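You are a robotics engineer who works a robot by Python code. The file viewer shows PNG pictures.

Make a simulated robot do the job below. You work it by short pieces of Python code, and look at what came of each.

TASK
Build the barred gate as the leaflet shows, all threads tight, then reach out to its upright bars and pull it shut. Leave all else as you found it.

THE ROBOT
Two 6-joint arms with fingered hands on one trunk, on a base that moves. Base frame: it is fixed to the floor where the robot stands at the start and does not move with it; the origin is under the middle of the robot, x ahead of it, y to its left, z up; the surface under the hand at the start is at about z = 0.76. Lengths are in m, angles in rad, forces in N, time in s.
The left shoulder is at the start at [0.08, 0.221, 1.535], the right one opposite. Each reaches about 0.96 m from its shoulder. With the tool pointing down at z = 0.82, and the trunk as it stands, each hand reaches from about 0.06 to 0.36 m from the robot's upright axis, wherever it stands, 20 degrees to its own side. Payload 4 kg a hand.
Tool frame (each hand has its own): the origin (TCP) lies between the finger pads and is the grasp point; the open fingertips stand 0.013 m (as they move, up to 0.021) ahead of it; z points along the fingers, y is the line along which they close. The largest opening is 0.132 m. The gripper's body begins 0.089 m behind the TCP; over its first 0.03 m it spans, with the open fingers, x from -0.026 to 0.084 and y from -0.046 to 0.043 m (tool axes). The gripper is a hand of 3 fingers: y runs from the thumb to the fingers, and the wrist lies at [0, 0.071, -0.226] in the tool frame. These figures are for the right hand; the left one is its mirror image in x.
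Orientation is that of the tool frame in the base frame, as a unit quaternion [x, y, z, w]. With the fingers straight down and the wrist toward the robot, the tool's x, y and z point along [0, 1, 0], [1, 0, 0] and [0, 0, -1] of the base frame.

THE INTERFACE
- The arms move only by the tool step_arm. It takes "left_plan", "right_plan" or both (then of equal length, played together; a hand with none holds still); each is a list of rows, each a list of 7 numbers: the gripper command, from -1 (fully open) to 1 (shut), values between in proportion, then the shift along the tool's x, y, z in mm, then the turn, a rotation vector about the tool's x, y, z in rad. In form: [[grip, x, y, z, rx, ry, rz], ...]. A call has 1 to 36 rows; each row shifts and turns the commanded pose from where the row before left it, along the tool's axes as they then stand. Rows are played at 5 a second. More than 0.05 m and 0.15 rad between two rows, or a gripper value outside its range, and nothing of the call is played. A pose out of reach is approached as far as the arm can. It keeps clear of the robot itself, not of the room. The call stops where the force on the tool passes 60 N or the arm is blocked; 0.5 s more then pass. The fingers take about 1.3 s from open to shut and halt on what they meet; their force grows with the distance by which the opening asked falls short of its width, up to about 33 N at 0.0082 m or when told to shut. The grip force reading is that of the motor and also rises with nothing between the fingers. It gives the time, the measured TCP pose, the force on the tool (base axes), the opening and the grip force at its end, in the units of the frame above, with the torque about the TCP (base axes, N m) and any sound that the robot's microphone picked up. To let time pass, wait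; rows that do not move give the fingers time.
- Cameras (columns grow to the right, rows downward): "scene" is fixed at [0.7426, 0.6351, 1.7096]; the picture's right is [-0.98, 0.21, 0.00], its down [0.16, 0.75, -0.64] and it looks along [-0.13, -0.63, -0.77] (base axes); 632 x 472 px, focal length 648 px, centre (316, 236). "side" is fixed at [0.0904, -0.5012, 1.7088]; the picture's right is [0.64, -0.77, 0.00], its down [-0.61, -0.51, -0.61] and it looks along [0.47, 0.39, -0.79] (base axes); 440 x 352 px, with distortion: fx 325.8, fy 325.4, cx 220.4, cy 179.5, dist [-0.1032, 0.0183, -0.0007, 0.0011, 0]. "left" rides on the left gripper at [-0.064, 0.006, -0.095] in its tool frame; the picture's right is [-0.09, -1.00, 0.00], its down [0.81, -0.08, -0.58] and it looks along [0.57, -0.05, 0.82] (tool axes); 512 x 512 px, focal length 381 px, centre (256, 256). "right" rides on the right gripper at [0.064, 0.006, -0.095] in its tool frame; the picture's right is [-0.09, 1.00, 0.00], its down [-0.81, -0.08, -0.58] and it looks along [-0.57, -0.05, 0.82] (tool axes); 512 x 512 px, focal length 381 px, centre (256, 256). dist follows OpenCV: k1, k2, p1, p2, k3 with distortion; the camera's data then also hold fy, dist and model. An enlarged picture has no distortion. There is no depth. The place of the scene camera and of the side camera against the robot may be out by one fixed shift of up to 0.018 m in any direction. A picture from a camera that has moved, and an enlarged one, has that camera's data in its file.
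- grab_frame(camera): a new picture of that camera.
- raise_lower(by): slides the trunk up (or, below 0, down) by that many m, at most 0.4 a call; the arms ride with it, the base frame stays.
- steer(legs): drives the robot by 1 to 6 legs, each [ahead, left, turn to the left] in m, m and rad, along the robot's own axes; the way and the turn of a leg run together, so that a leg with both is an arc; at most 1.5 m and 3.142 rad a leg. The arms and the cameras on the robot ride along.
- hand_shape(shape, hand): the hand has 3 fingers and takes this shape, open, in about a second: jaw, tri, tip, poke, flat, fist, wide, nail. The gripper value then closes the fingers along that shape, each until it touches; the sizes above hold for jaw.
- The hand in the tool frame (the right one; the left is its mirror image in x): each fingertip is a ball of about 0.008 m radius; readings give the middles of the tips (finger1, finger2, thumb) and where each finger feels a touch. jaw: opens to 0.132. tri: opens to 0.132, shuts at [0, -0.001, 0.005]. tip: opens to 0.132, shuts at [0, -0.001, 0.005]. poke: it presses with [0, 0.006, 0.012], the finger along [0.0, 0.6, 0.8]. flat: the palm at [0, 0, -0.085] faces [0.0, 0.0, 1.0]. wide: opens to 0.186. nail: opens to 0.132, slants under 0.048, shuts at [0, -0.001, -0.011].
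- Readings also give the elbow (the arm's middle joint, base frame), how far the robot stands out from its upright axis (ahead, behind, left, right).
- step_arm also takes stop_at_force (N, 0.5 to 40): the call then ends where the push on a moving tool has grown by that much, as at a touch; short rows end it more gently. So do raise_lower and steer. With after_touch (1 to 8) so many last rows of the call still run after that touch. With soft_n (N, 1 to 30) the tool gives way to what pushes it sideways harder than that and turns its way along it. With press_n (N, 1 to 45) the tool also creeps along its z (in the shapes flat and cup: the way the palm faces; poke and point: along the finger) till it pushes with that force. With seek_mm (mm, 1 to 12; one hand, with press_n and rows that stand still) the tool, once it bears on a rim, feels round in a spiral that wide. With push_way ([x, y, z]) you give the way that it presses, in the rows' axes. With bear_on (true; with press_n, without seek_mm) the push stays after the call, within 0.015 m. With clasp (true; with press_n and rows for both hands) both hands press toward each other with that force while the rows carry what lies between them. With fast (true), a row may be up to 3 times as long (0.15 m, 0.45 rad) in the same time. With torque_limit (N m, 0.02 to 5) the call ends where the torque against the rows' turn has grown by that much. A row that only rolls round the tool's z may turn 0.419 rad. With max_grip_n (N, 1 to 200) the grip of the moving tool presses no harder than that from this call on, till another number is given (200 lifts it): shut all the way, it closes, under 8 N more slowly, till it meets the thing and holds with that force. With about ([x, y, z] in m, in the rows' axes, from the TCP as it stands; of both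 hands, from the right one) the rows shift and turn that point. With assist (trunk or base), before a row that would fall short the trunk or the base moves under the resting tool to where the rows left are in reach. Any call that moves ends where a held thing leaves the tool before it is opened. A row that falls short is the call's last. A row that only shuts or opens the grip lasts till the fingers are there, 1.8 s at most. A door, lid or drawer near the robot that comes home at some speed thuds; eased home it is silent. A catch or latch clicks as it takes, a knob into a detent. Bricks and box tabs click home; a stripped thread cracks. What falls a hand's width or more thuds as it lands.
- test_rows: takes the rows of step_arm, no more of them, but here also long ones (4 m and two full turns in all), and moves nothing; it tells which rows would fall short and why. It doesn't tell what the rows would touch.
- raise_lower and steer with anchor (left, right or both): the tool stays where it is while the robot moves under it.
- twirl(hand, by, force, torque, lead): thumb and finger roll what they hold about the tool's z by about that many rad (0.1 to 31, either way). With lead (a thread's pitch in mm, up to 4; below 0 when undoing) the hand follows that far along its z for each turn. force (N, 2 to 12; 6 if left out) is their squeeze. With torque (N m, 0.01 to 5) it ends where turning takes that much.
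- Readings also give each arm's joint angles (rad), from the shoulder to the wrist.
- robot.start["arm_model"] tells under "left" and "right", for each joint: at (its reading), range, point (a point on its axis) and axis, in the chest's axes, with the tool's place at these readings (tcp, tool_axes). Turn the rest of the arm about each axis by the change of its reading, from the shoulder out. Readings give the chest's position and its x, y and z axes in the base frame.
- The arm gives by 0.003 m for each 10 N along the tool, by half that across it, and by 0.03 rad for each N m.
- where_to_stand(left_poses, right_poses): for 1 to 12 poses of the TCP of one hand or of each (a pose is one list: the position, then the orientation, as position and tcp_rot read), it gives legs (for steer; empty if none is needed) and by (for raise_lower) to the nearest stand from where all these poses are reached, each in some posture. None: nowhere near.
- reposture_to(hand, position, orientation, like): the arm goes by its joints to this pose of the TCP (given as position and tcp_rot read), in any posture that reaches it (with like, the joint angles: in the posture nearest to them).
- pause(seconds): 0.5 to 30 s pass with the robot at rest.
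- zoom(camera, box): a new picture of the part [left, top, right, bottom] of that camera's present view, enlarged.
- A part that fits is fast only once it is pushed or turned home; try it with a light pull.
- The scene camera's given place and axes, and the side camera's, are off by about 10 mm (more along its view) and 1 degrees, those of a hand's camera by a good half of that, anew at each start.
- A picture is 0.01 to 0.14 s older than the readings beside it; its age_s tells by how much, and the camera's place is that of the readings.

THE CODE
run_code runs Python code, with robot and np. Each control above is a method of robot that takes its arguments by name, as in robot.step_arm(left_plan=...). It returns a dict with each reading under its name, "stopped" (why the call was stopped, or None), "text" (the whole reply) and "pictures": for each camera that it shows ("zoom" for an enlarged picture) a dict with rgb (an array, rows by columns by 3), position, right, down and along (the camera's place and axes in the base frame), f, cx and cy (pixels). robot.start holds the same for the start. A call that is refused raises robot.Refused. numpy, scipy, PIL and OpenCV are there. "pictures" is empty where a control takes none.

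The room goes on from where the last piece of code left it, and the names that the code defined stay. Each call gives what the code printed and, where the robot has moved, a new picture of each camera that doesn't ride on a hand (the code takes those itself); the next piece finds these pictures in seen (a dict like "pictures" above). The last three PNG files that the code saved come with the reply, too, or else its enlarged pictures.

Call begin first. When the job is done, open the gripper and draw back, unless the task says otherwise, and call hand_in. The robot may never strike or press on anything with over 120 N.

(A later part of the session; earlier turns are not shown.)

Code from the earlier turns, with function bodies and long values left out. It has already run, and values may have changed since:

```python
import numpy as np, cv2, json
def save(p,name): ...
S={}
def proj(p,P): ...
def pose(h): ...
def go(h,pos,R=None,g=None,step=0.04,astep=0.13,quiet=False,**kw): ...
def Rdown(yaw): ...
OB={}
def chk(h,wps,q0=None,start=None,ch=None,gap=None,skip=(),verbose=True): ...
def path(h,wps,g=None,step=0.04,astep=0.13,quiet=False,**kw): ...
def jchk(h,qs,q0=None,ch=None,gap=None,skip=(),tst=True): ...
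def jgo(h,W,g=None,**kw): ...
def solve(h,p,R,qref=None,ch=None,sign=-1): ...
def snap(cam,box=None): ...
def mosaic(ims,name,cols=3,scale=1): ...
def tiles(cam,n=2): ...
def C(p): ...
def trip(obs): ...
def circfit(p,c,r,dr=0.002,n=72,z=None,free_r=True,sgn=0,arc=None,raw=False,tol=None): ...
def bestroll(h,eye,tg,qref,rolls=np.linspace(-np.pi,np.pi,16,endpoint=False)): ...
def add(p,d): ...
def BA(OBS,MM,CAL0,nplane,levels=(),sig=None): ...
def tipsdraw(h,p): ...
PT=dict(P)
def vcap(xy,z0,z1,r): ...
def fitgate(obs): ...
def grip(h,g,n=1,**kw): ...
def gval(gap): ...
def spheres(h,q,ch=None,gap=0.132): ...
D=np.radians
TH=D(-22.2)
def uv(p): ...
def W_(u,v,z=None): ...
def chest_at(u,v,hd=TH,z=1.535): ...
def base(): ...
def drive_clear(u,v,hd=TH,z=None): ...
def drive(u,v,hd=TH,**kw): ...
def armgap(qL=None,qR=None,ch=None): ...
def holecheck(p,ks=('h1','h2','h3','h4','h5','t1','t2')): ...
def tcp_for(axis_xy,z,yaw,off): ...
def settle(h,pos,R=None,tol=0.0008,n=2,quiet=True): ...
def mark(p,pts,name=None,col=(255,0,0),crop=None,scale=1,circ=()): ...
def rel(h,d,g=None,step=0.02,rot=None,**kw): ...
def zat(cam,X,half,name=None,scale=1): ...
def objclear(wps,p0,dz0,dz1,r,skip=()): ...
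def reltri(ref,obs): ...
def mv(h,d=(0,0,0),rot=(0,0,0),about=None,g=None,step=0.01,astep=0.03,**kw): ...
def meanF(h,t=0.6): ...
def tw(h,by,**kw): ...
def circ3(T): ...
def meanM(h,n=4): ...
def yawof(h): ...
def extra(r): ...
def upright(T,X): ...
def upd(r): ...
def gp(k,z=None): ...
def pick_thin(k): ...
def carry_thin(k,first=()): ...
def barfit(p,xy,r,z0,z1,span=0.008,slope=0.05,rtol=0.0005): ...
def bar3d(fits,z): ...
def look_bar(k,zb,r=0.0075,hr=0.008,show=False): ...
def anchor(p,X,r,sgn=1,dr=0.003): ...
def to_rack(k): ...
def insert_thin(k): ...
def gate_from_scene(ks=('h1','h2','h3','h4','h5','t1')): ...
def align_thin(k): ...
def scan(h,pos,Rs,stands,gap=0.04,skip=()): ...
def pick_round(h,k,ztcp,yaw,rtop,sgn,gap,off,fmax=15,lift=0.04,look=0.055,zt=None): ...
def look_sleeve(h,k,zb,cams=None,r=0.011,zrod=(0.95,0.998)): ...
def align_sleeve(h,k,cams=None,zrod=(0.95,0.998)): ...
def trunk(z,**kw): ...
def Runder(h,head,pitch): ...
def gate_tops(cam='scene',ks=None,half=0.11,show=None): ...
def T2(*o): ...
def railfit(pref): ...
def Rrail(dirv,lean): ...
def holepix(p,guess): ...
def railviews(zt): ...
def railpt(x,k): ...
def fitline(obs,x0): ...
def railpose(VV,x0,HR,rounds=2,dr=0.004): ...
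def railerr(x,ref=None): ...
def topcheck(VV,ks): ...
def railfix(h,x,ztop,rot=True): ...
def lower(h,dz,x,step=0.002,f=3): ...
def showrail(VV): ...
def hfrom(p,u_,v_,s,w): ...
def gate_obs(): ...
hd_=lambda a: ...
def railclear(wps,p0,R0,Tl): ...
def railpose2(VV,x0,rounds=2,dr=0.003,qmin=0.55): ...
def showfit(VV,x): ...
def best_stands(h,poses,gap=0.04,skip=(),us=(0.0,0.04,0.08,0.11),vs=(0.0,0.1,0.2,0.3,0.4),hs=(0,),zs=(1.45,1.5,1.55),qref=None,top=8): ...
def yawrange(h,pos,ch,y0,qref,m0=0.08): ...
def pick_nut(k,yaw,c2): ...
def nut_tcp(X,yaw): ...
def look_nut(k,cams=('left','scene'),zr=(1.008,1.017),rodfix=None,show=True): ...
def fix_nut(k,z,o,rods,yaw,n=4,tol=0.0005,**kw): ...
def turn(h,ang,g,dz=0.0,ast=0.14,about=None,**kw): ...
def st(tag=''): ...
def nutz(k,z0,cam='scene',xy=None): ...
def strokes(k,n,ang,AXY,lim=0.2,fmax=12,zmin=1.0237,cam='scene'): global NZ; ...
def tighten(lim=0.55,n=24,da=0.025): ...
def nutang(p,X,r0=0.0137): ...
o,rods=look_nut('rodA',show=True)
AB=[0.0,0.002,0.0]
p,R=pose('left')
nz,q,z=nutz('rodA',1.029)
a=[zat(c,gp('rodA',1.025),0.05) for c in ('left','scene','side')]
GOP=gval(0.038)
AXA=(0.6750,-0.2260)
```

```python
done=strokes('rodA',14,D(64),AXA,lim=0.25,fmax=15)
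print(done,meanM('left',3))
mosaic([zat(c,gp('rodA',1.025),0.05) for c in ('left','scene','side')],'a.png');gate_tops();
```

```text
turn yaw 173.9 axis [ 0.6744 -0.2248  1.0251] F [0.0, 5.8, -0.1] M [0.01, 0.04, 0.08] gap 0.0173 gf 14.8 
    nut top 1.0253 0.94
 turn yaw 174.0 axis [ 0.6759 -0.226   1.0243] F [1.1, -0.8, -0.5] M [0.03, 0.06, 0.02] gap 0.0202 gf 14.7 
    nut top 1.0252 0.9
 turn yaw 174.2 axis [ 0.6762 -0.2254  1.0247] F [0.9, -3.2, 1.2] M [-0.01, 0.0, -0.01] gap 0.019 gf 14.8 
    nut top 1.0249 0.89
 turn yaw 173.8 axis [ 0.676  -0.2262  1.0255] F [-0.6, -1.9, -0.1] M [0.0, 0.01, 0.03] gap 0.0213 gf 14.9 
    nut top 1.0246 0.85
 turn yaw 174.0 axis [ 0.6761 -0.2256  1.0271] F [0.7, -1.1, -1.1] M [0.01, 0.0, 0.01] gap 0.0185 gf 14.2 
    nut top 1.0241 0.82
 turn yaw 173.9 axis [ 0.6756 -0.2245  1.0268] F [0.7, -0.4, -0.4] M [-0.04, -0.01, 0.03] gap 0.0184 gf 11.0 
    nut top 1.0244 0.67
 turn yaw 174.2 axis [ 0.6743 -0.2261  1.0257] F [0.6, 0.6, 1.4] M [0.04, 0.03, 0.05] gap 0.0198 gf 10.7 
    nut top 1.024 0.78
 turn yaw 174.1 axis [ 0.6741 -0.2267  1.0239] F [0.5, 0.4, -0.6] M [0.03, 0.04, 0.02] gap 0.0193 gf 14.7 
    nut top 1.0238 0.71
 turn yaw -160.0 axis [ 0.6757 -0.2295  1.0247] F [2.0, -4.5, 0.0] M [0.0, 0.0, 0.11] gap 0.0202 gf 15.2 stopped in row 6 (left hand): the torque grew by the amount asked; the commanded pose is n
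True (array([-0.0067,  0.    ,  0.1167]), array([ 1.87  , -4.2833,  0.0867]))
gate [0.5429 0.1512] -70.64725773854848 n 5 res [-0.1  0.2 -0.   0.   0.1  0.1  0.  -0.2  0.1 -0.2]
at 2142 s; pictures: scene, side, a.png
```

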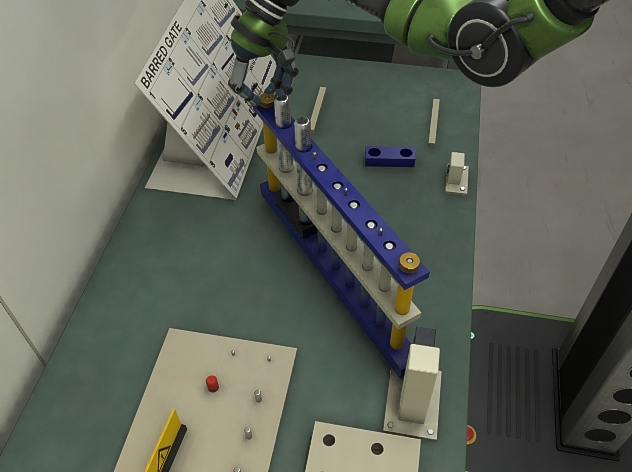

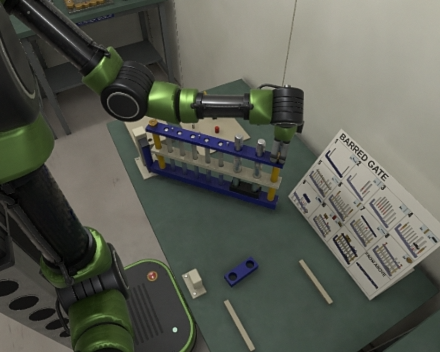

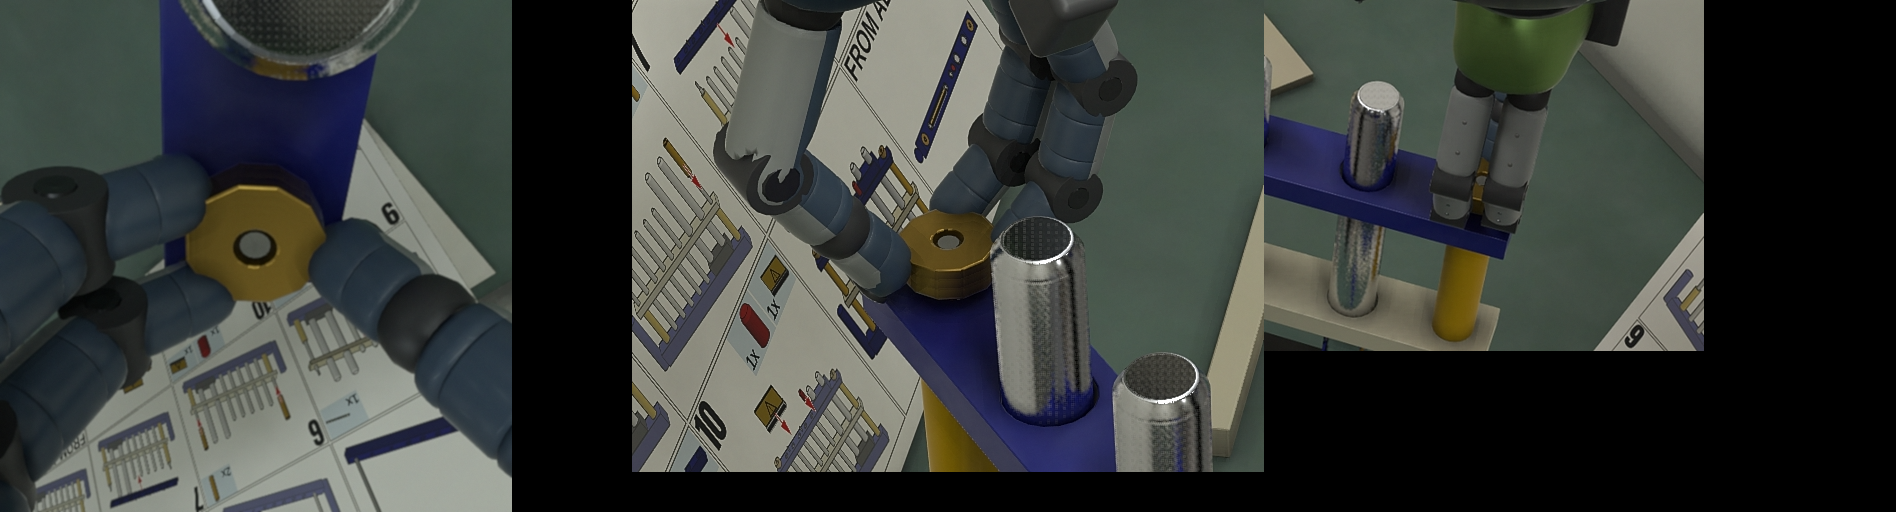

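```python
GOP=gval(0.040);grip('left',GOP,n=3,quiet=True);upd(robot.pause(seconds=0.5))
GO,GD=gate_tops();XA=gp('rodA',1.0235)
print('before',nutang(zat('left',XA,0.03),XA))
turn('left',-D(20),GOP)
def centre(XY,z=1.0235):
    for i in range(3):
        p,R=pose('left');e=np.r_[XY,z]-(p+R.apply(AB))
        if np.linalg.norm(e)<0.0009:break
        mv('left',e*0.8,quiet=True)
centre(gp('rodA')[:2]+[-0.0005,0])
print('back',nutang(zat('left',XA,0.03),XA))
grip('left',1,n=3,quiet=True,max_grip_n=200);st('shut');print(S['left_touch'])
log=tighten(0.52,22)
grip('left',GOP,n=3,quiet=True);upd(robot.pause(seconds=0.5))
GO,GD=gate_tops();XA=gp('rodA',1.0235)
print('after',nutang(zat('left',XA,0.03),XA))
mosaic([zat(c,gp('rodA',1.02),0.035) for c in ('left','scene','side')],'a.png')
```

```text
gate [0.5429 0.1512] -70.6386647272329 n 5 res [-0.1  0.1  0.   0.1  0.   0.1 -0.  -0.2  0.1 -0.2]
before (6.5, np.float64(27.2), 0.9)
back (7.5, np.float64(27.6), 0.9)
shut yaw -140.2 axis [ 0.6741 -0.2259  1.0218] F [1.6, 0.7, -1.4] M [-0.07, 0.09, -0.17] gap 0.0197 gf 33.0 
[[-0.0084, 0.0151, 0.0048], [0.0094, 0.0115, 0.0049], [-0.0005, -0.01, 0.0031]]
  yaw -141.5 Mz -0.100 F [-0.   1.4 -2.1] gap 0.0194 gf 33.2
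  yaw -142.8 Mz 0.000 F [-0.4  1.1 -3.2] gap 0.0199 gf 32.9
  yaw -144.0 Mz 0.040 F [-0.1  1.1 -3. ] gap 0.0198 gf 32.7
  yaw -145.5 Mz 0.110 F [-0.4  0.8 -3.1] gap 0.0202 gf 33.1
  yaw -146.7 Mz 0.125 F [-0.1  0.9 -2.9] gap 0.0202 gf 32.4
  yaw -148.1 Mz 0.170 F [ 0.   0.1 -2.8] gap 0.0201 gf 33.1
  yaw -149.4 Mz 0.195 F [-0.2  0.3 -3.2] gap 0.0197 gf 32.8
  yaw -150.9 Mz 0.195 F [-0.4 -2.2 -3.2] gap 0.0197 gf 33.4
  yaw -152.4 Mz 0.290 F [ 0.3 -3.3 -2.8] gap 0.0197 gf 32.9
  yaw -153.4 Mz 0.300 F [ 0.4 -3.9 -2.8] gap 0.02 gf 33.2
  yaw -155.1 Mz 0.360 F [-0.4 -4.  -3.2] gap 0.02 gf 33.4
  yaw -156.3 Mz 0.390 F [ 1.5 -4.4 -3.8] gap 0.0195 gf 32.9
  yaw -157.6 Mz 0.415 F [ 1.5 -4.3 -3.6] gap 0.0195 gf 33.1
  yaw -159.2 Mz 0.470 F [-0.4 -3.7 -3.2] gap 0.0194 gf 32.8
  yaw -160.2 Mz 0.500 F [ 1.5 -4.5 -3.6] gap 0.0189 gf 33.0
  yaw -161.9 Mz 0.535 F [ 0.3 -4.  -2.6] gap 0.0189 gf 33.0
gate [0.5428 0.1511] -70.60949002885891 n 5 res [-0.   0.1 -0.   0.1 -0.1  0.1  0.  -0.1  0.1 -0.2]
after (7.0, np.float64(27.4), 0.88)
at 2178 s; pictures: scene, side, a.png
```

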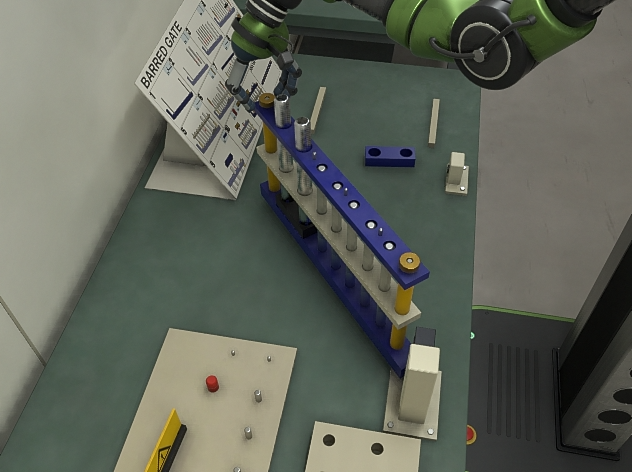

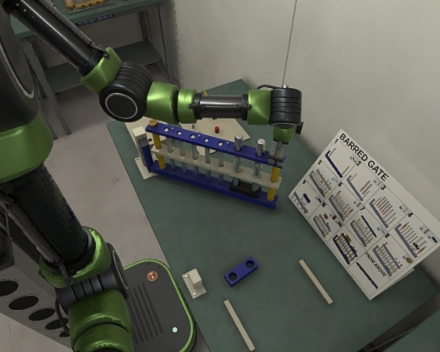

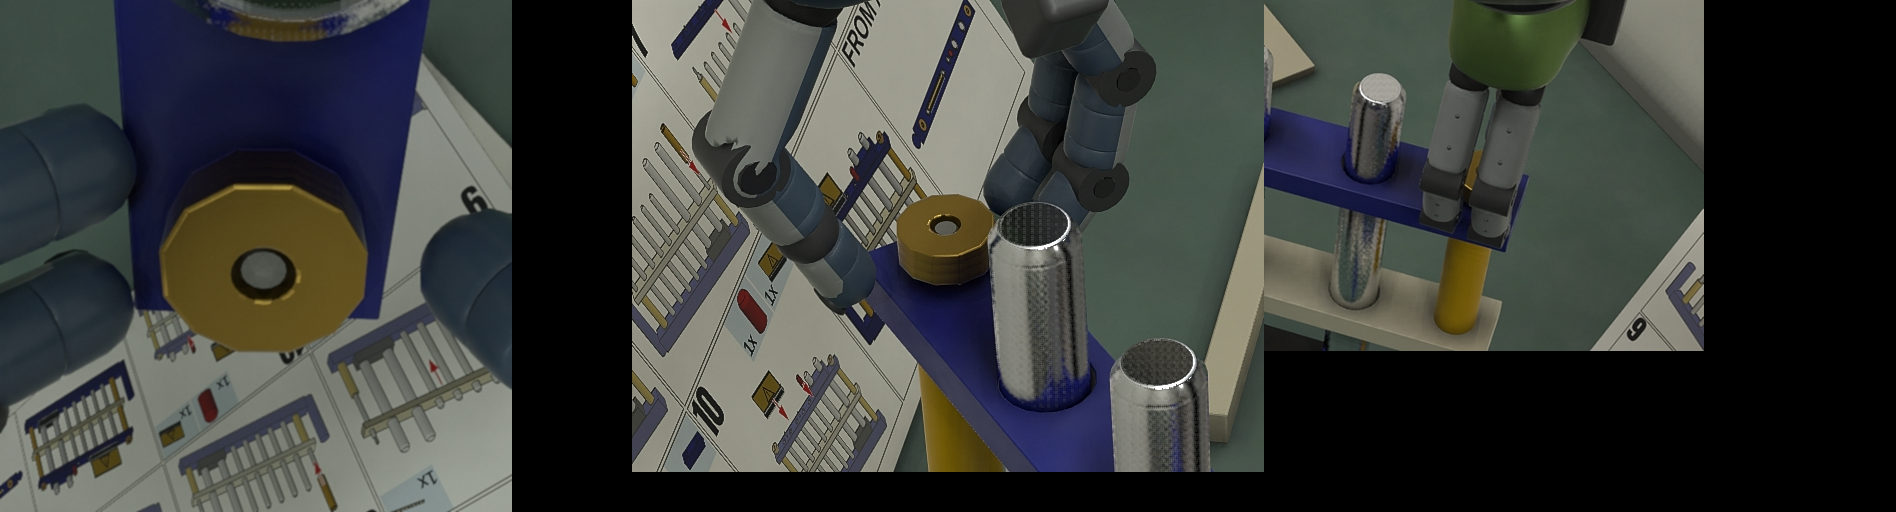

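```python
r=mv('left',[0,0,0.09],step=0.012,stop_at_force=5);gate_obs();OB['nutA']=vcap(gp('rodA'),1.01,1.015,0.015)
wps=[(np.r_[0.74,-0.12,1.13],Rdown(D(-160))),(np.r_[0.72,0.10,1.13],Rdown(D(-150)))]
o=chk('left',wps);r=path('left',wps,step=0.03)
print(drive_clear(-0.03,0.19));drive(-0.03,0.19)
wps=[(nut_tcp(gp('rodB',1.10),D(-140)),Rdown(D(-140))),(nut_tcp(gp('rodB',1.05),D(-140)),Rdown(D(-140)))]
o=chk('left',wps);assert max(x[0] for x in o)<0.001
r=path('left',wps,step=0.02)
centre((0.5428,0.1508),1.05)
r=mv('left',[0,0,1.0235-pose('left')[0][2]],step=0.003,stop_at_force=3);assert not r['stopped']
centre((0.5428,0.1508),1.023)
XN=gp('rodB',1.023);print('before',nutang(zat('left',XN,0.03),XN))
grip('left',1,n=3,quiet=True,max_grip_n=200);st('shut');print(S['left_touch'])
log=tighten(0.52,22)
grip('left',GOP,n=3,quiet=True);upd(robot.pause(seconds=0.5))
print('after',nutang(zat('left',XN,0.03),XN))
mosaic([zat(c,gp('rodB',1.02),0.035) for c in ('left','scene','side')],'a.png')
```

```text
left t 2182.2 p [ 0.6774 -0.2262  1.1134] F [-0.6, -1.1, -0.6] M [0.01, -0.01, -0.02] gap 0.0412 gf 0.0 | stopped: None
  err 0.0000 margin 0.39 jump 0.03 minq5 1.60 clear (0.041, 'f-gt2') q [-0.35  0.46  1.51 -0.61 -1.6  -2.18]
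  err 0.0000 margin 0.36 jump 0.05 minq5 1.61 clear (0.08, 'f-gt1') q [ 0.01  0.15  1.97 -0.53 -1.63 -2.4 ]
left t 2185.2 p [0.7212 0.1021 1.1306] F [-0.2, 0.0, 0.3] M [-0.01, -0.02, 0.01] gap 0.0412 gf 0.1 | stopped: None
   err mm [1.2 2.1 0.6] ang 0.0072
(0.133, 'f-nutB', 'left')
base [ 0.0459  0.1854 -0.392 ] [-0.0276  0.189 ] stopped None
  err 0.0000 margin 0.17 jump 0.06 minq5 1.65 clear (0.064, 'f-rodB') q [-0.32  0.06  1.98 -0.71 -1.83 -1.99]
  err 0.0000 margin 0.21 jump 0.04 minq5 1.72 clear (0.021, 'th-nutB') q [-0.33  0.02  1.87 -0.7  -1.72 -1.9 ]
left t 2189.9 p [0.5416 0.1507 1.0484] F [-0.3, 0.7, 0.4] M [0.02, -0.04, 0.0] gap 0.0412 gf 0.0 | stopped: None
   err mm [-1.8205 -1.3001  0.4   ] ang 0.0049
left t 2193.2 p [0.5446 0.1529 1.0244] F [-0.2, -0.4, 0.0] M [-0.03, 0.01, 0.02] gap 0.0412 gf 0.1 | stopped: None
before (7.0, np.float64(27.7), 0.92)
shut yaw -140.4 axis [0.5442 0.1516 1.0237] F [1.6, -0.1, -1.0] M [-0.04, 0.07, -0.13] gap 0.0197 gf 33.4 
[[-0.0073, 0.0165, 0.0043], [0.0086, 0.013, 0.0057], [-0.0011, -0.0101, 0.0033]]
  yaw -141.7 Mz -0.125 F [ 1.4  2.7 -0.1] gap 0.0202 gf 33.0
  yaw -142.9 Mz -0.020 F [4.  1.6 0.1] gap 0.0203 gf 32.6
  yaw -144.3 Mz 0.055 F [ 4.4  1.6 -0.2] gap 0.0203 gf 33.5
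  yaw -145.5 Mz 0.120 F [4.4 1.6 0.1] gap 0.0203 gf 32.8
  yaw -146.9 Mz 0.185 F [ 3.6 -0.1  0. ] gap 0.0202 gf 32.7
  yaw -148.2 Mz 0.200 F [ 3.8  1.  -0.1] gap 0.0203 gf 33.0
  yaw -149.6 Mz 0.225 F [ 3.6 -0.5 -0.1] gap 0.0202 gf 32.9
  yaw -151.1 Mz 0.270 F [ 3.8 -0.7 -0.1] gap 0.0202 gf 32.7
  yaw -152.5 Mz 0.310 F [ 3.8 -1.   0.1] gap 0.0202 gf 32.8
  yaw -154.0 Mz 0.315 F [ 3.9 -1.7  0.4] gap 0.0202 gf 33.4
  yaw -155.3 Mz 0.340 F [ 3.2 -1.9 -0.1] gap 0.0193 gf 33.3
  yaw -156.7 Mz 0.380 F [ 3.5 -1.9  0. ] gap 0.0195 gf 32.9
  yaw -158.0 Mz 0.425 F [ 3.2 -3.4 -0.3] gap 0.0195 gf 33.0
  yaw -159.1 Mz 0.425 F [ 2.6 -3.6 -0.3] gap 0.0195 gf 33.2
  yaw -160.7 Mz 0.475 F [ 2.4 -4.  -0.3] gap 0.0195 gf 33.1
  yaw -161.8 Mz 0.525 F [ 2.6 -3.6  0.2] gap 0.0195 gf 32.9
after (6.5, np.float64(27.3), 0.86)
at 2225 s; pictures: scene, side, a.png
```

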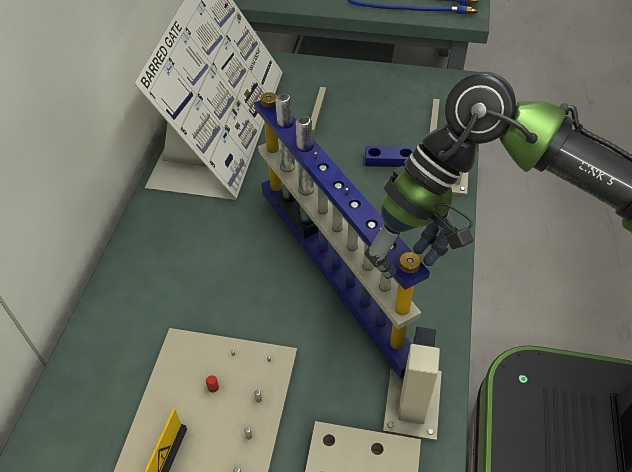

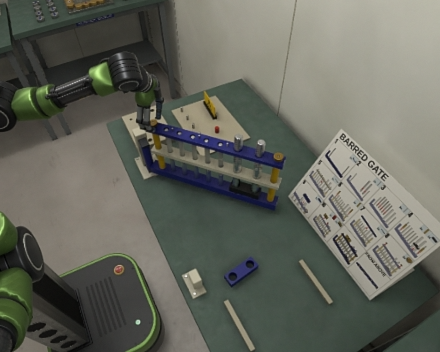

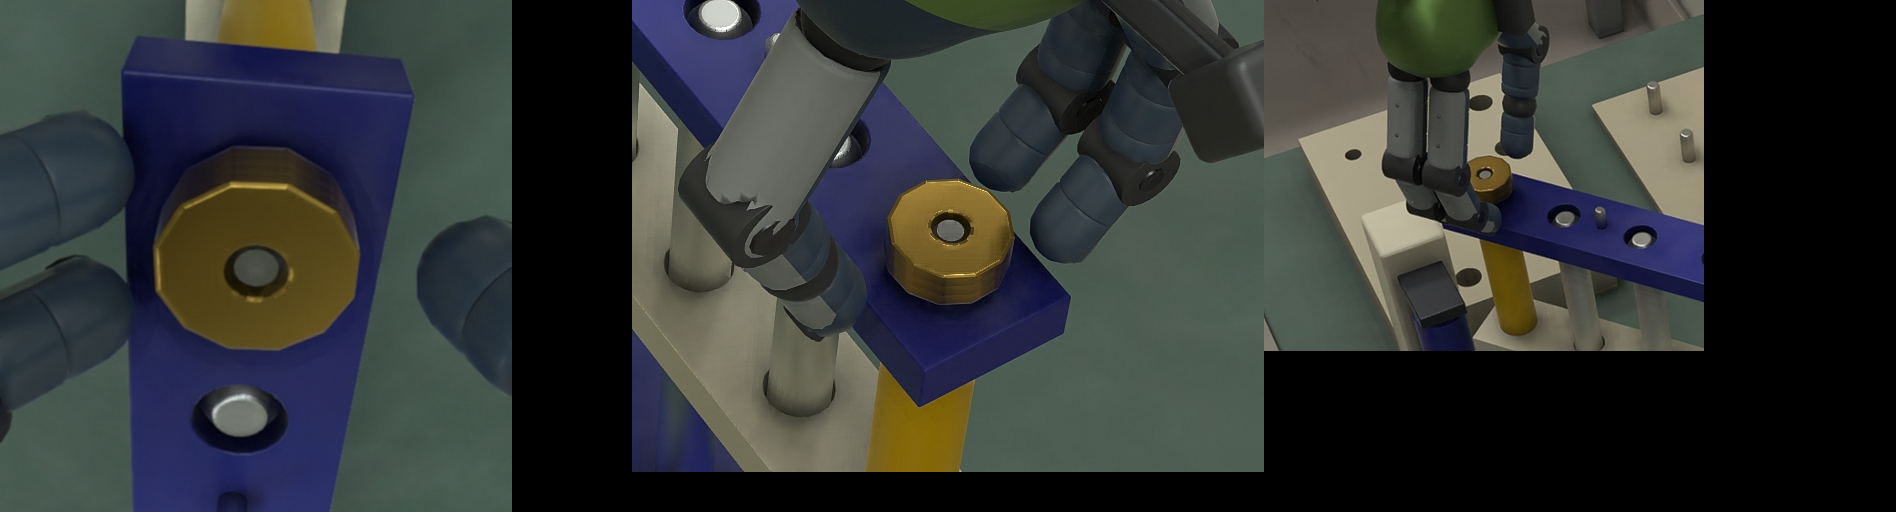

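```python
r=mv('left',[0,0,0.07],step=0.012,stop_at_force=5)
W,Q=jchk('left',[[0.2,0.1,2.1,-0.6,-1.7,-2.2],[1.35,0.05,2.1,-0.4,-1.5,-2.5]]);r=jgo('left',W,quiet=True)
GO,GD=gate_tops();gate_obs();OB['nutA']=vcap(gp('rodA'),1.01,1.015,0.015);OB['nutB']=vcap(gp('rodB'),1.01,1.015,0.015)
mosaic([snap('scene',[185,118,265,198]),snap('scene',[205,85,285,165]),snap('side',[280,175,340,245]),snap('side',[315,215,385,295])],'a.png',2)
BC=(PT['bb1']+PT['bb2'])/2;BD=(PT['bb2']-PT['bb1'])[:2];BD/=np.linalg.norm(BD);print(BC,np.degrees(np.arctan2(BD[1],BD[0])))
for lean in(0,6,12):
  print('lean',lean);best_stands('right',[(gp(0.3125,1.10),Rrail(GD,D(lean))),(gp(0.3125,1.025),Rrail(GD,D(lean))),(np.r_[0.5,-0.25,0.95],Rrail(hd_(-45),D(lean))),(np.r_[BC[:2],0.84],Rrail(BD,D(lean))),(np.r_[BC[:2],0.778],Rrail(BD,D(lean)))],gap=0.054,skip=('table','bb','top'),us=(-0.03,0.0,0.04),vs=(0.1,0.15,0.2,0.25),zs=(1.46,1.5,1.54),qref=np.array([-0.3,0.3,1.8,0.1,-1.4,2.7]),top=3)
```

```text
left t 2228.4 p [0.545  0.1509 1.0921] F [0.1, 0.3, 1.0] M [-0.01, 0.03, 0.0] gap 0.0401 gf 0.0 | stopped: None
rows 19 clear (0.065, 'f-rodB', 0) min|q5| 1.5 end [0.4228 0.7389 1.1385]
every row is in reach
gate [0.5425 0.1511] -70.98802602243487 n 5 res [-0.1  0.3 -0.1 -0.  -0.   0.1  0.  -0.1  0.1 -0.3]
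[ 0.4247 -0.3029  0.7828] -13.82182484222255
lean 0
   (0.23, (-0.03, 0.1, 0, 1.5), 0.23, (0.019, 'f-gt1'), array([-0.33,  0.62,  1.37,  0.26, -1.34,  2.78]), array([ 0.15,  0.36,  0.84,  0.67, -1.47,  1.12]))
   (0.23, (-0.03, 0.15, 0, 1.5), 0.29, (0.019, 'f-gt1'), array([-0.24,  0.59,  1.43,  0.3 , -1.39,  2.71]), array([ 0.25,  0.4 ,  0.78,  0.64, -1.51,  1.03]))
   (0.23, (-0.03, 0.2, 0, 1.5), 0.27, (0.019, 'f-gt1'), array([-0.15,  0.56,  1.48,  0.35, -1.44,  2.64]), array([ 0.35,  0.47,  0.66,  0.6 , -1.52,  0.93]))
lean 6
   (0.22, (-0.03, 0.1, 0, 1.46), 0.22, (0.018, 'f-gt2'), array([-0.36,  0.64,  1.46,  0.15, -1.41,  2.78]), array([ 0.16,  0.22,  1.16,  0.69, -1.54,  1.15]))
   (0.22, (-0.03, 0.1, 0, 1.5), 0.24, (0.018, 'f-gt2'), array([-0.36,  0.6 ,  1.41,  0.15, -1.32,  2.76]), array([ 0.16,  0.28,  0.96,  0.7 , -1.43,  1.06]))
   (0.22, (-0.03, 0.1, 0, 1.54), 0.25, (0.018, 'f-gt2'), array([-0.36,  0.57,  1.34,  0.16, -1.23,  2.75]), array([ 0.16,  0.37,  0.68,  0.72, -1.29,  0.93]))
lean 12
   (0.22, (-0.03, 0.1, 0, 1.46), 0.24, (0.018, 'f-gt2'), array([-0.4 ,  0.62,  1.49,  0.05, -1.39,  2.76]), array([ 0.18,  0.16,  1.23,  0.72, -1.49,  1.07]))
   (0.22, (-0.03, 0.1, 0, 1.5), 0.25, (0.018, 'f-gt2'), array([-0.4 ,  0.58,  1.44,  0.05, -1.3 ,  2.75]), array([ 0.18,  0.21,  1.05,  0.73, -1.39,  0.98]))
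   (0.22, (-0.03, 0.1, 0, 1.54), 0.25, (0.018, 'f-gt2'), array([-0.4 ,  0.54,  1.37,  0.05, -1.2 ,  2.75]), array([ 0.18,  0.29,  0.8 ,  0.76, -1.26,  0.86]))
at 2233 s; pictures: scene, side, a.png
```

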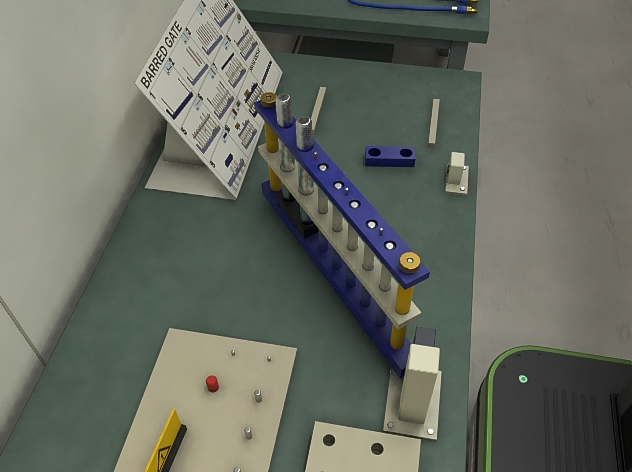

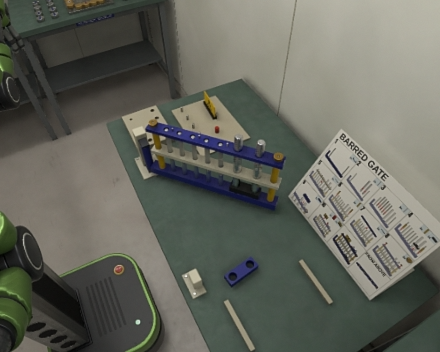

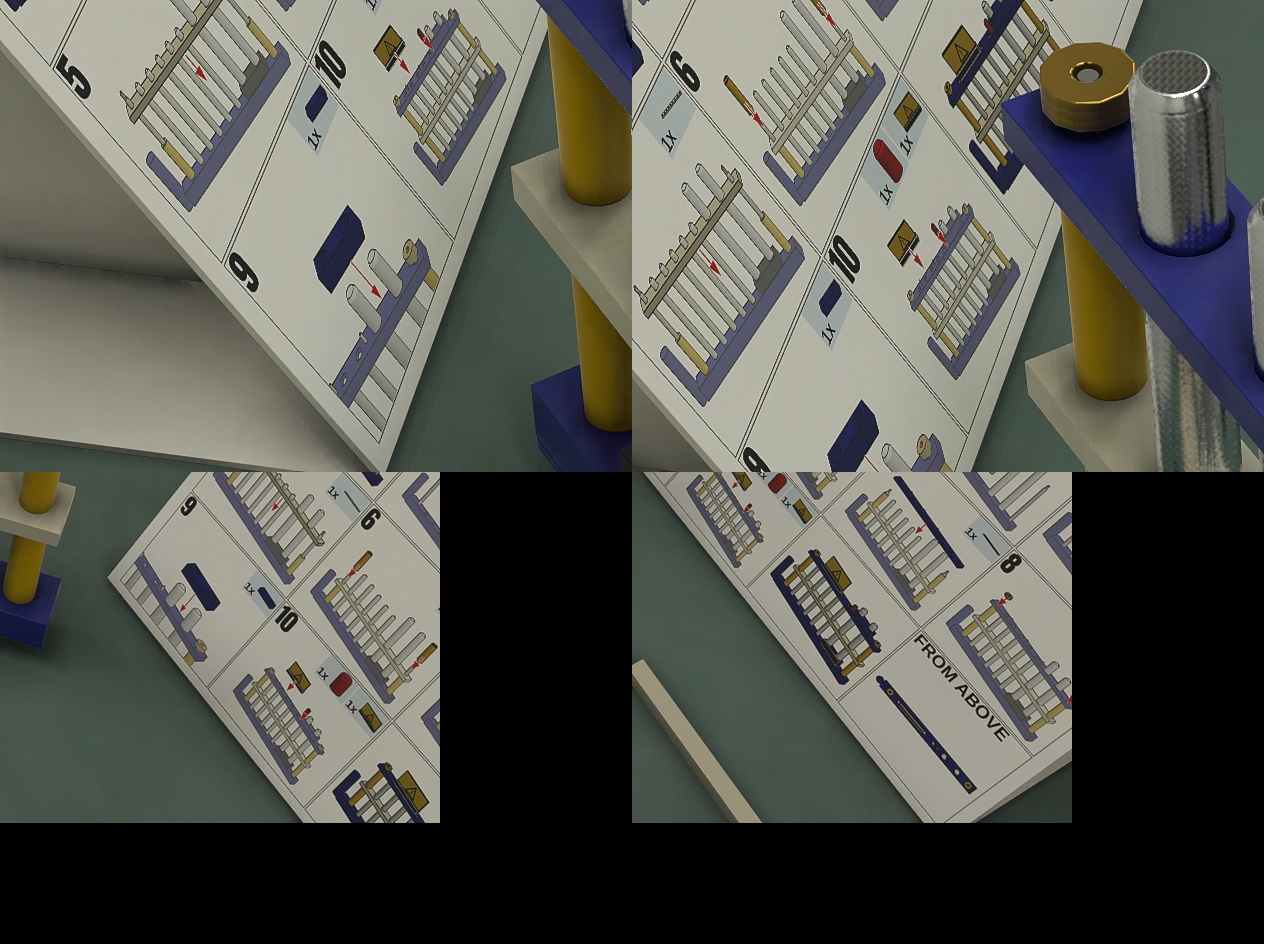

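```python
print(drive_clear(*uv(base()),TH,1.5));trunk(1.5)
LB=D(6);Rb=Rrail(BD,LB);pb=np.r_[BC[:2],0.779]
qa=solve('right',pb+[0,0,0.08],Rb,qref=np.array([0.3,0.3,1.1,0.65,-1.5,1.1]));print(qa)
W,Q=jchk('right',[[0.8,0.1,1.9,0.6,-1.6,1.7],[0.35,0.15,1.6,0.65,-1.7,1.3],qa]);print(min(w[0][2] for w in W),S['right_shape'])
r=jgo('right',W,g=gval(0.054))
settle('right',pb+[0,0,0.08],Rb);upd(robot.pause(seconds=0.5))
p=tiles('right',2);cs=[]
for k in('bb1','bb2'):
    c,rr,q=circfit(p,PT[k],0.0132,dr=0.003,sgn=1);cs.append(c);print(k,(c-PT[k])*1000,rr*2000,q)
mark(p,cs,'a.png',circ=[(c,0.0132) for c in cs]);
```

```text
(0.283, 'f-table', 'right')
chest [0.0449, 0.185, 1.5008] None
[ 0.3393  0.2733  1.2096  0.6591 -1.7365  1.0716]
rows 26 clear (0.059, 'f-bb', 25) min|q5| 1.59 end [ 0.4247 -0.3029  0.859 ]
every row is in reach
0.8590215467399069 jaw
right t 2240.7 p [ 0.4257 -0.3015  0.859 ] F [0.4, -0.8, 0.0] M [-0.01, 0.0, -0.03] gap 0.0543 gf 0.1 | stopped: None
   err mm [ 1.0064  1.4086 -0.0215] ang 0.0061
settled err [-0.2  0.   0.4] [-0.0036 -0.0017  0.0001]
bb1 [-1.7781 -0.212   0.    ] 26.61817983909848 0.9722222222222222
bb2 [-1.4904 -0.3843  0.    ] 26.67814735813635 0.9027777777777778
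at 2242 s; pictures: scene, side, a.png
```

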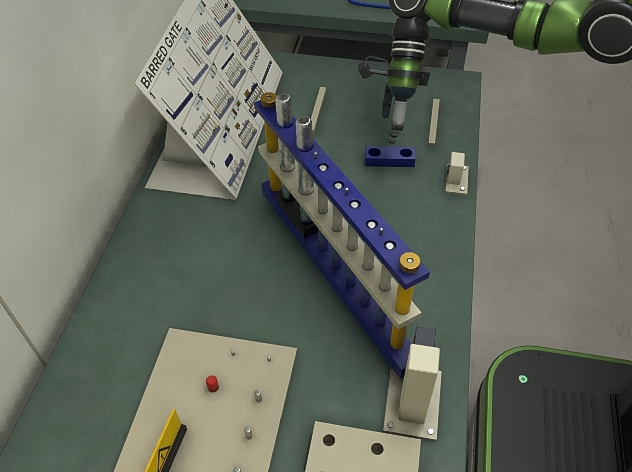

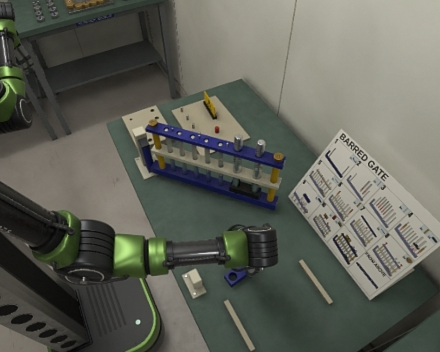

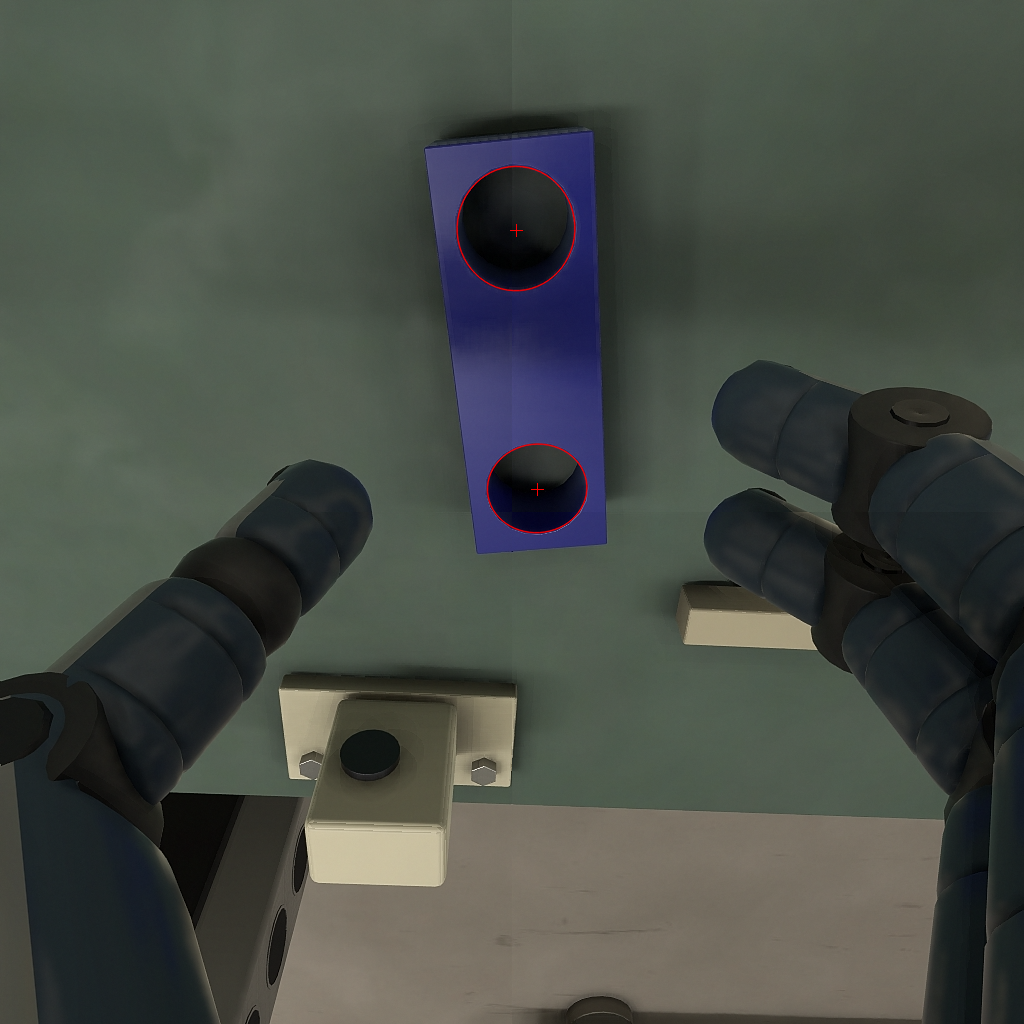

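```python
pb=np.r_[BC[:2]+[-0.001,-0.0002],0.780]
r=go('right',pb+[0,0,0.025],Rb,step=0.012,stop_at_force=4,quiet=True);assert not r['stopped']
settle('right',pb+[0,0,0.025],Rb)
r=go('right',pb,Rb,step=0.004,stop_at_force=4);assert not r['stopped']
grip('right',gval(0.042),n=2,quiet=True);grip('right',1,n=4,max_grip_n=25);print(S['right_touch'])
pg,Rgq=pose('right');BL=[Rgq.inv().apply(np.r_[c[:2]+[0.0005,0],0.784]-pg) for c in cs]
r=mv('right',[0,0,0.05],step=0.005,stop_at_force=10);print(meanM('right',2),S['right_touch'])
OB.pop('bb',None);Rg2=Rrail(GD,LB)
wps=[(np.r_[0.44,-0.28,0.93],Rrail(hd_(-35),LB)),(np.r_[0.50,-0.20,1.11],Rrail(hd_(-65),LB)),(gp(0.3125,1.125),Rg2)]
o=chk('right',wps)
p0,R0=pose('right');Tl=np.array([BL[0]+(BL[1]-BL[0])*t+[0,w,0.024] for t in np.linspace(-0.3,1.3,12) for w in(-0.018,0,0.018)])
print([railclear([wps[i]],*(wps[i-1] if i else (p0,R0)),Tl) for i in range(3)])
save(snap('right'),'a.png')
```

```text
settled err [-0.3  0.8 -0.3] [ 0.0026 -0.0004 -0.0016]
right t 2248.5 p [ 0.4246 -0.3045  0.782 ] F [0.1, 0.2, -0.6] M [0.01, -0.02, -0.01] gap 0.0543 gf 0.1 | stopped: None
   err mm [ 0.9022 -1.393   2.    ] ang 0.0054
right t 2251.2 p [ 0.4243 -0.3043  0.7817] F [-0.4, -0.8, -0.1] M [0.01, 0.01, 0.01] gap 0.033 gf 24.9 | stopped: None
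[[0.0117, 0.0178, 0.005], [-0.0121, 0.0195, 0.0042], [-0.0008, -0.0173, 0.0038]]
right t 2253.7 p [ 0.4255 -0.3032  0.8299] F [0.0, 0.7, -0.6] M [-0.03, 0.02, 0.01] gap 0.033 gf 25.0 | stopped: None
(array([-0.005,  0.02 , -0.015]), array([ 0.08 , -0.055, -0.955])) [[0.011, 0.0194, 0.0055], [-0.0122, 0.0187, 0.0052], [-0.0001, -0.0169, 0.0032]]
  err 0.0000 margin 0.33 jump 0.09 minq5 1.65 clear (0.072, 'f-table') q [ 0.28  0.16  1.57  0.71 -1.65  1.56]
  err 0.0000 margin 0.34 jump 0.09 minq5 1.62 clear (0.113, 'th-gt2') q [-0.01  0.26  1.99  0.43 -1.67  2.46]
  err 0.0000 margin 0.35 jump 0.07 minq5 1.45 clear (0.05, 'th-gt2') q [-0.21  0.57  1.55  0.25 -1.45  2.65]
[(0.056, 'catch'), (0.102, 'catch'), (0.035, 'gt1')]
at 2255 s; pictures: scene, side, a.png
```

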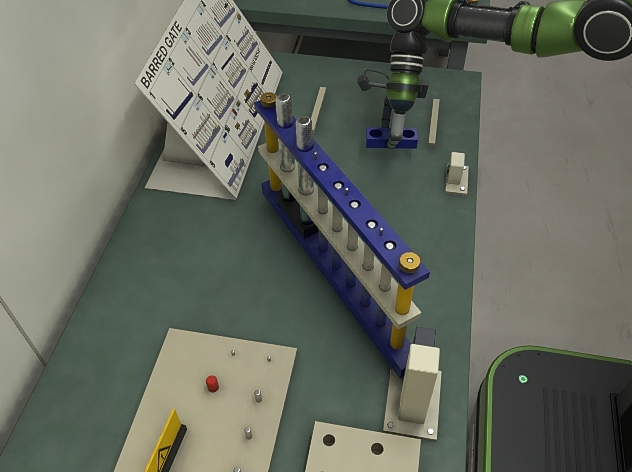

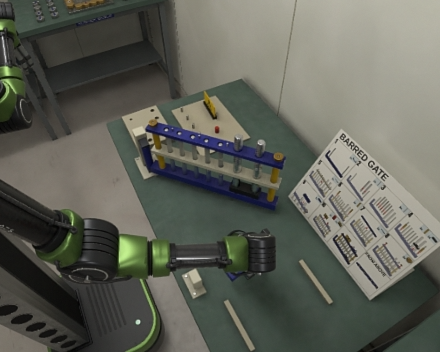

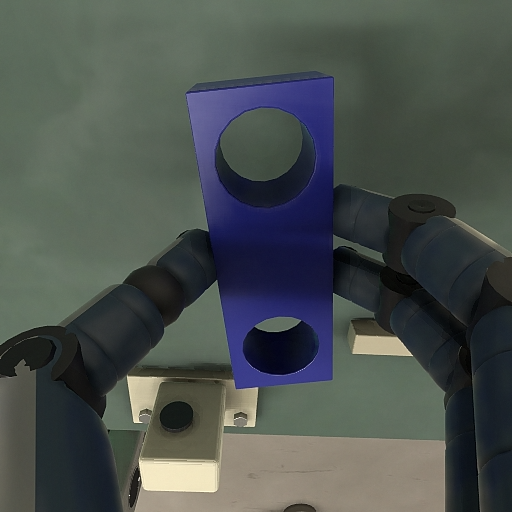

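```python
wps.append((gp(0.3125,1.105),Rg2))
r=path('right',wps,step=0.02,astep=0.06);upd(robot.pause(seconds=0.5))
def blockviews(z): return dict(s=zat('scene',gp(0.3125,z-0.02),0.075),d=zat('side',gp(0.3125,z-0.02),0.09),r=snap('right'))
def blockpose(VV,x0=None):
    p,R=pose('right');Hs=[p+R.apply(b) for b in BL];obs=[]
    for pic in VV.values():
        for k,X in zip(('t1','t2'),Hs):
            cand=[circfit(pic,X,0.0133,dr=0.003,sgn=sg,n=48) for sg in(1,0)];cand=[c for c in cand if c[2]>0.5 and abs(c[1]-0.0133)<0.0006]
            if cand:obs.append((pic,k,*proj(C(pic),max(cand,key=lambda c:c[2])[0])))
    out=[]
    for k,X in zip(('t1','t2'),Hs):
        o=[(a,u_,v_) for a,kk,u_,v_ in obs if kk==k];n2=np.array([-GD[1],GD[0]])
        print(k,'model along %.1f across %.1f z %.4f'%((X-gp(k))[:2]@GD*1000,(X-gp(k))[:2]@n2*1000,X[2]),[a['cam'] for a,_,_ in o])
        if len(o)>1:
            T=trip(o);T=T[0] if isinstance(T,tuple) else T
            print('   seen along %.1f across %.1f z %.4f'%((T-gp(k))[:2]@GD*1000,(T-gp(k))[:2]@n2*1000,T[2]));out.append(T)
        else:out.append(X)
    mosaic([mark(pic,[gp('t1',1.06),gp('t2',1.06)],circ=[(X,0.0133) for X in out]) for pic in VV.values()],'a.png')
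    return out
VV=blockviews(1.105);Hs=blockpose(VV);topcheck(VV,('t1','t2'))
```

```text
right t 2260.7 p [ 0.6426 -0.1444  1.1068] F [0.3, 0.5, -0.8] M [-0.03, -0.02, -0.02] gap 0.0323 gf 24.6 | stopped: None
   err mm [-1.7061 -0.0148  1.8   ] ang 0.0053
t1 model along -1.6 across -0.2 z 1.1089 ['scene', 'right']
   seen along -1.0 across -0.7 z 1.1091
t2 model along -1.0 across 0.0 z 1.1091 ['scene', 'side', 'right']
   seen along -1.3 across 0.1 z 1.1094
  top t1 [('sc', [0.6, 0.7], np.float64(0.62))]
  top t2 [('si', [0.7, -0.3], np.float64(0.67))]
at 2261 s; pictures: scene, side, a.png
```

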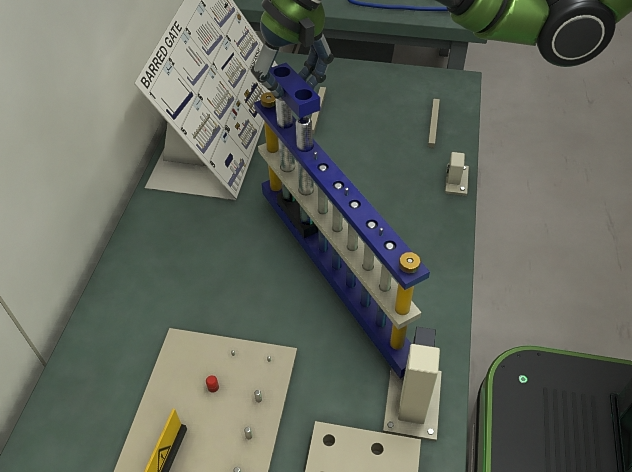

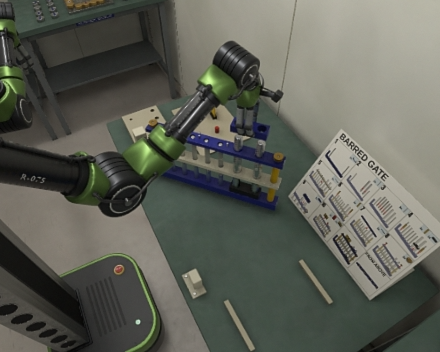

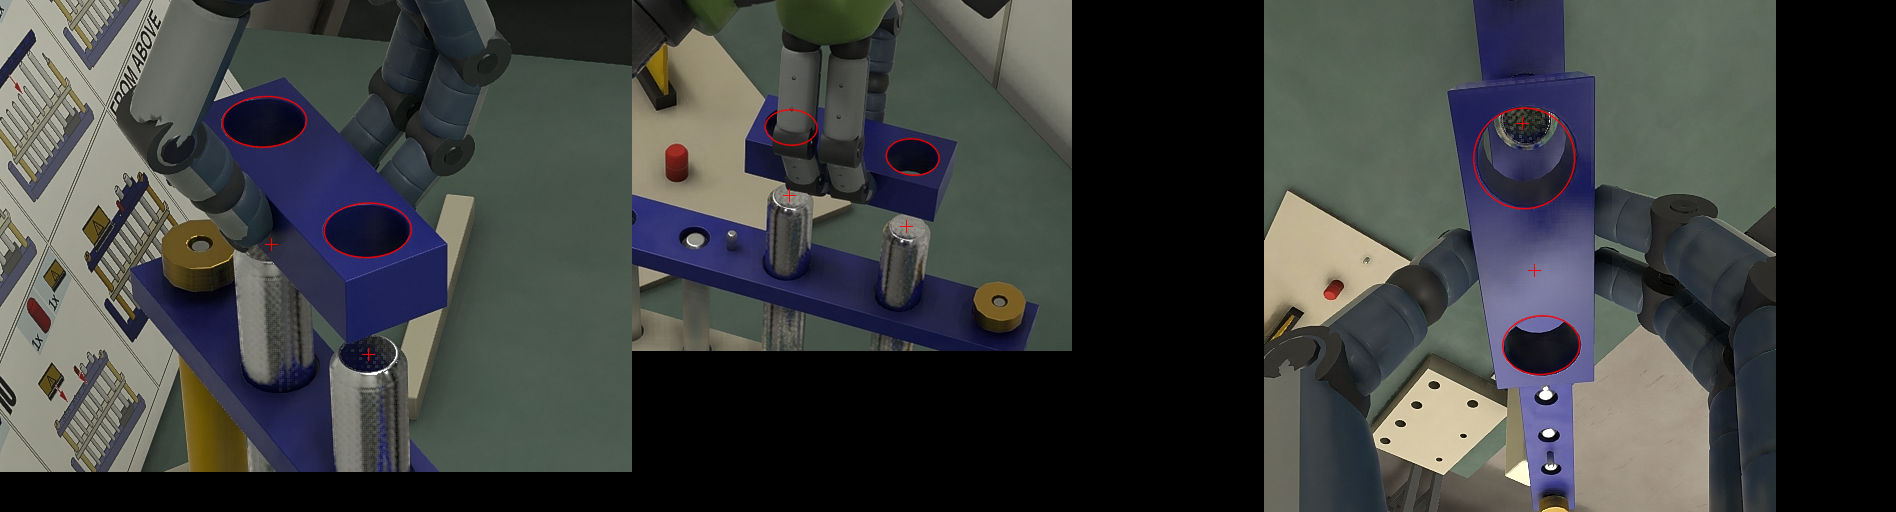

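```python
n2=np.array([-GD[1],GD[0]])
mv('right',np.r_[0.0017*GD+0.0005*n2,-0.018],step=0.005);upd(robot.pause(seconds=0.5))
VV=blockviews(1.09);Hs=blockpose(VV)
e=np.mean(Hs,0)[:2]-gp(0.3125)[:2]-0.0006*GD-0.0002*n2;print(e*1000)
if np.linalg.norm(e)>0.0008: mv('right',np.r_[-e*0.8,0],quiet=True)
assert np.linalg.norm(e)<0.003
r=mv('right',[0,0,-0.025],step=0.002,stop_at_force=3)
if not r['stopped']: r=mv('right',[0,0,-0.040],step=0.002,stop_at_force=4)
print(meanF('right'));VV=blockviews(1.04);Hs=blockpose(VV)
```

```text
right t 2262.4 p [ 0.643  -0.1444  1.0877] F [0.3, -0.1, -0.4] M [0.0, -0.03, -0.01] gap 0.0326 gf 25.0 | stopped: None
t1 model along -0.5 across -1.0 z 1.0886 ['scene', 'side', 'right']
   seen along 0.5 across -0.9 z 1.0912
t2 model along 0.1 across -0.8 z 1.0888 ['scene', 'side', 'right']
   seen along 0.2 across -0.3 z 1.0913
[-0.8233 -0.0295]
right t 2266.8 p [ 0.6425 -0.1446  1.0629] F [-1.0, -0.7, 0.1] M [-0.02, 0.0, -0.03] gap 0.0327 gf 25.3 | stopped: None
  NOTE: ['heard: snap']
right t 2271.4 p [ 0.6432 -0.1462  1.028 ] F [-0.8, 0.7, 0.3] M [0.01, 0.0, 0.02] gap 0.0328 gf 25.2 | stopped: stopped in row 20 (right hand): the force on the tool changed by as much as was asked; the commanded pose now lies on the row's line, as far along as the tool got
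[-0.18  0.6   0.43]
t1 model along 0.1 across -1.0 z 1.0303 ['scene', 'right']
   seen along 0.3 across -0.1 z 1.0321
t2 model along 0.6 across -0.7 z 1.0303 []
at 2272 s; pictures: scene, side, a.png
```

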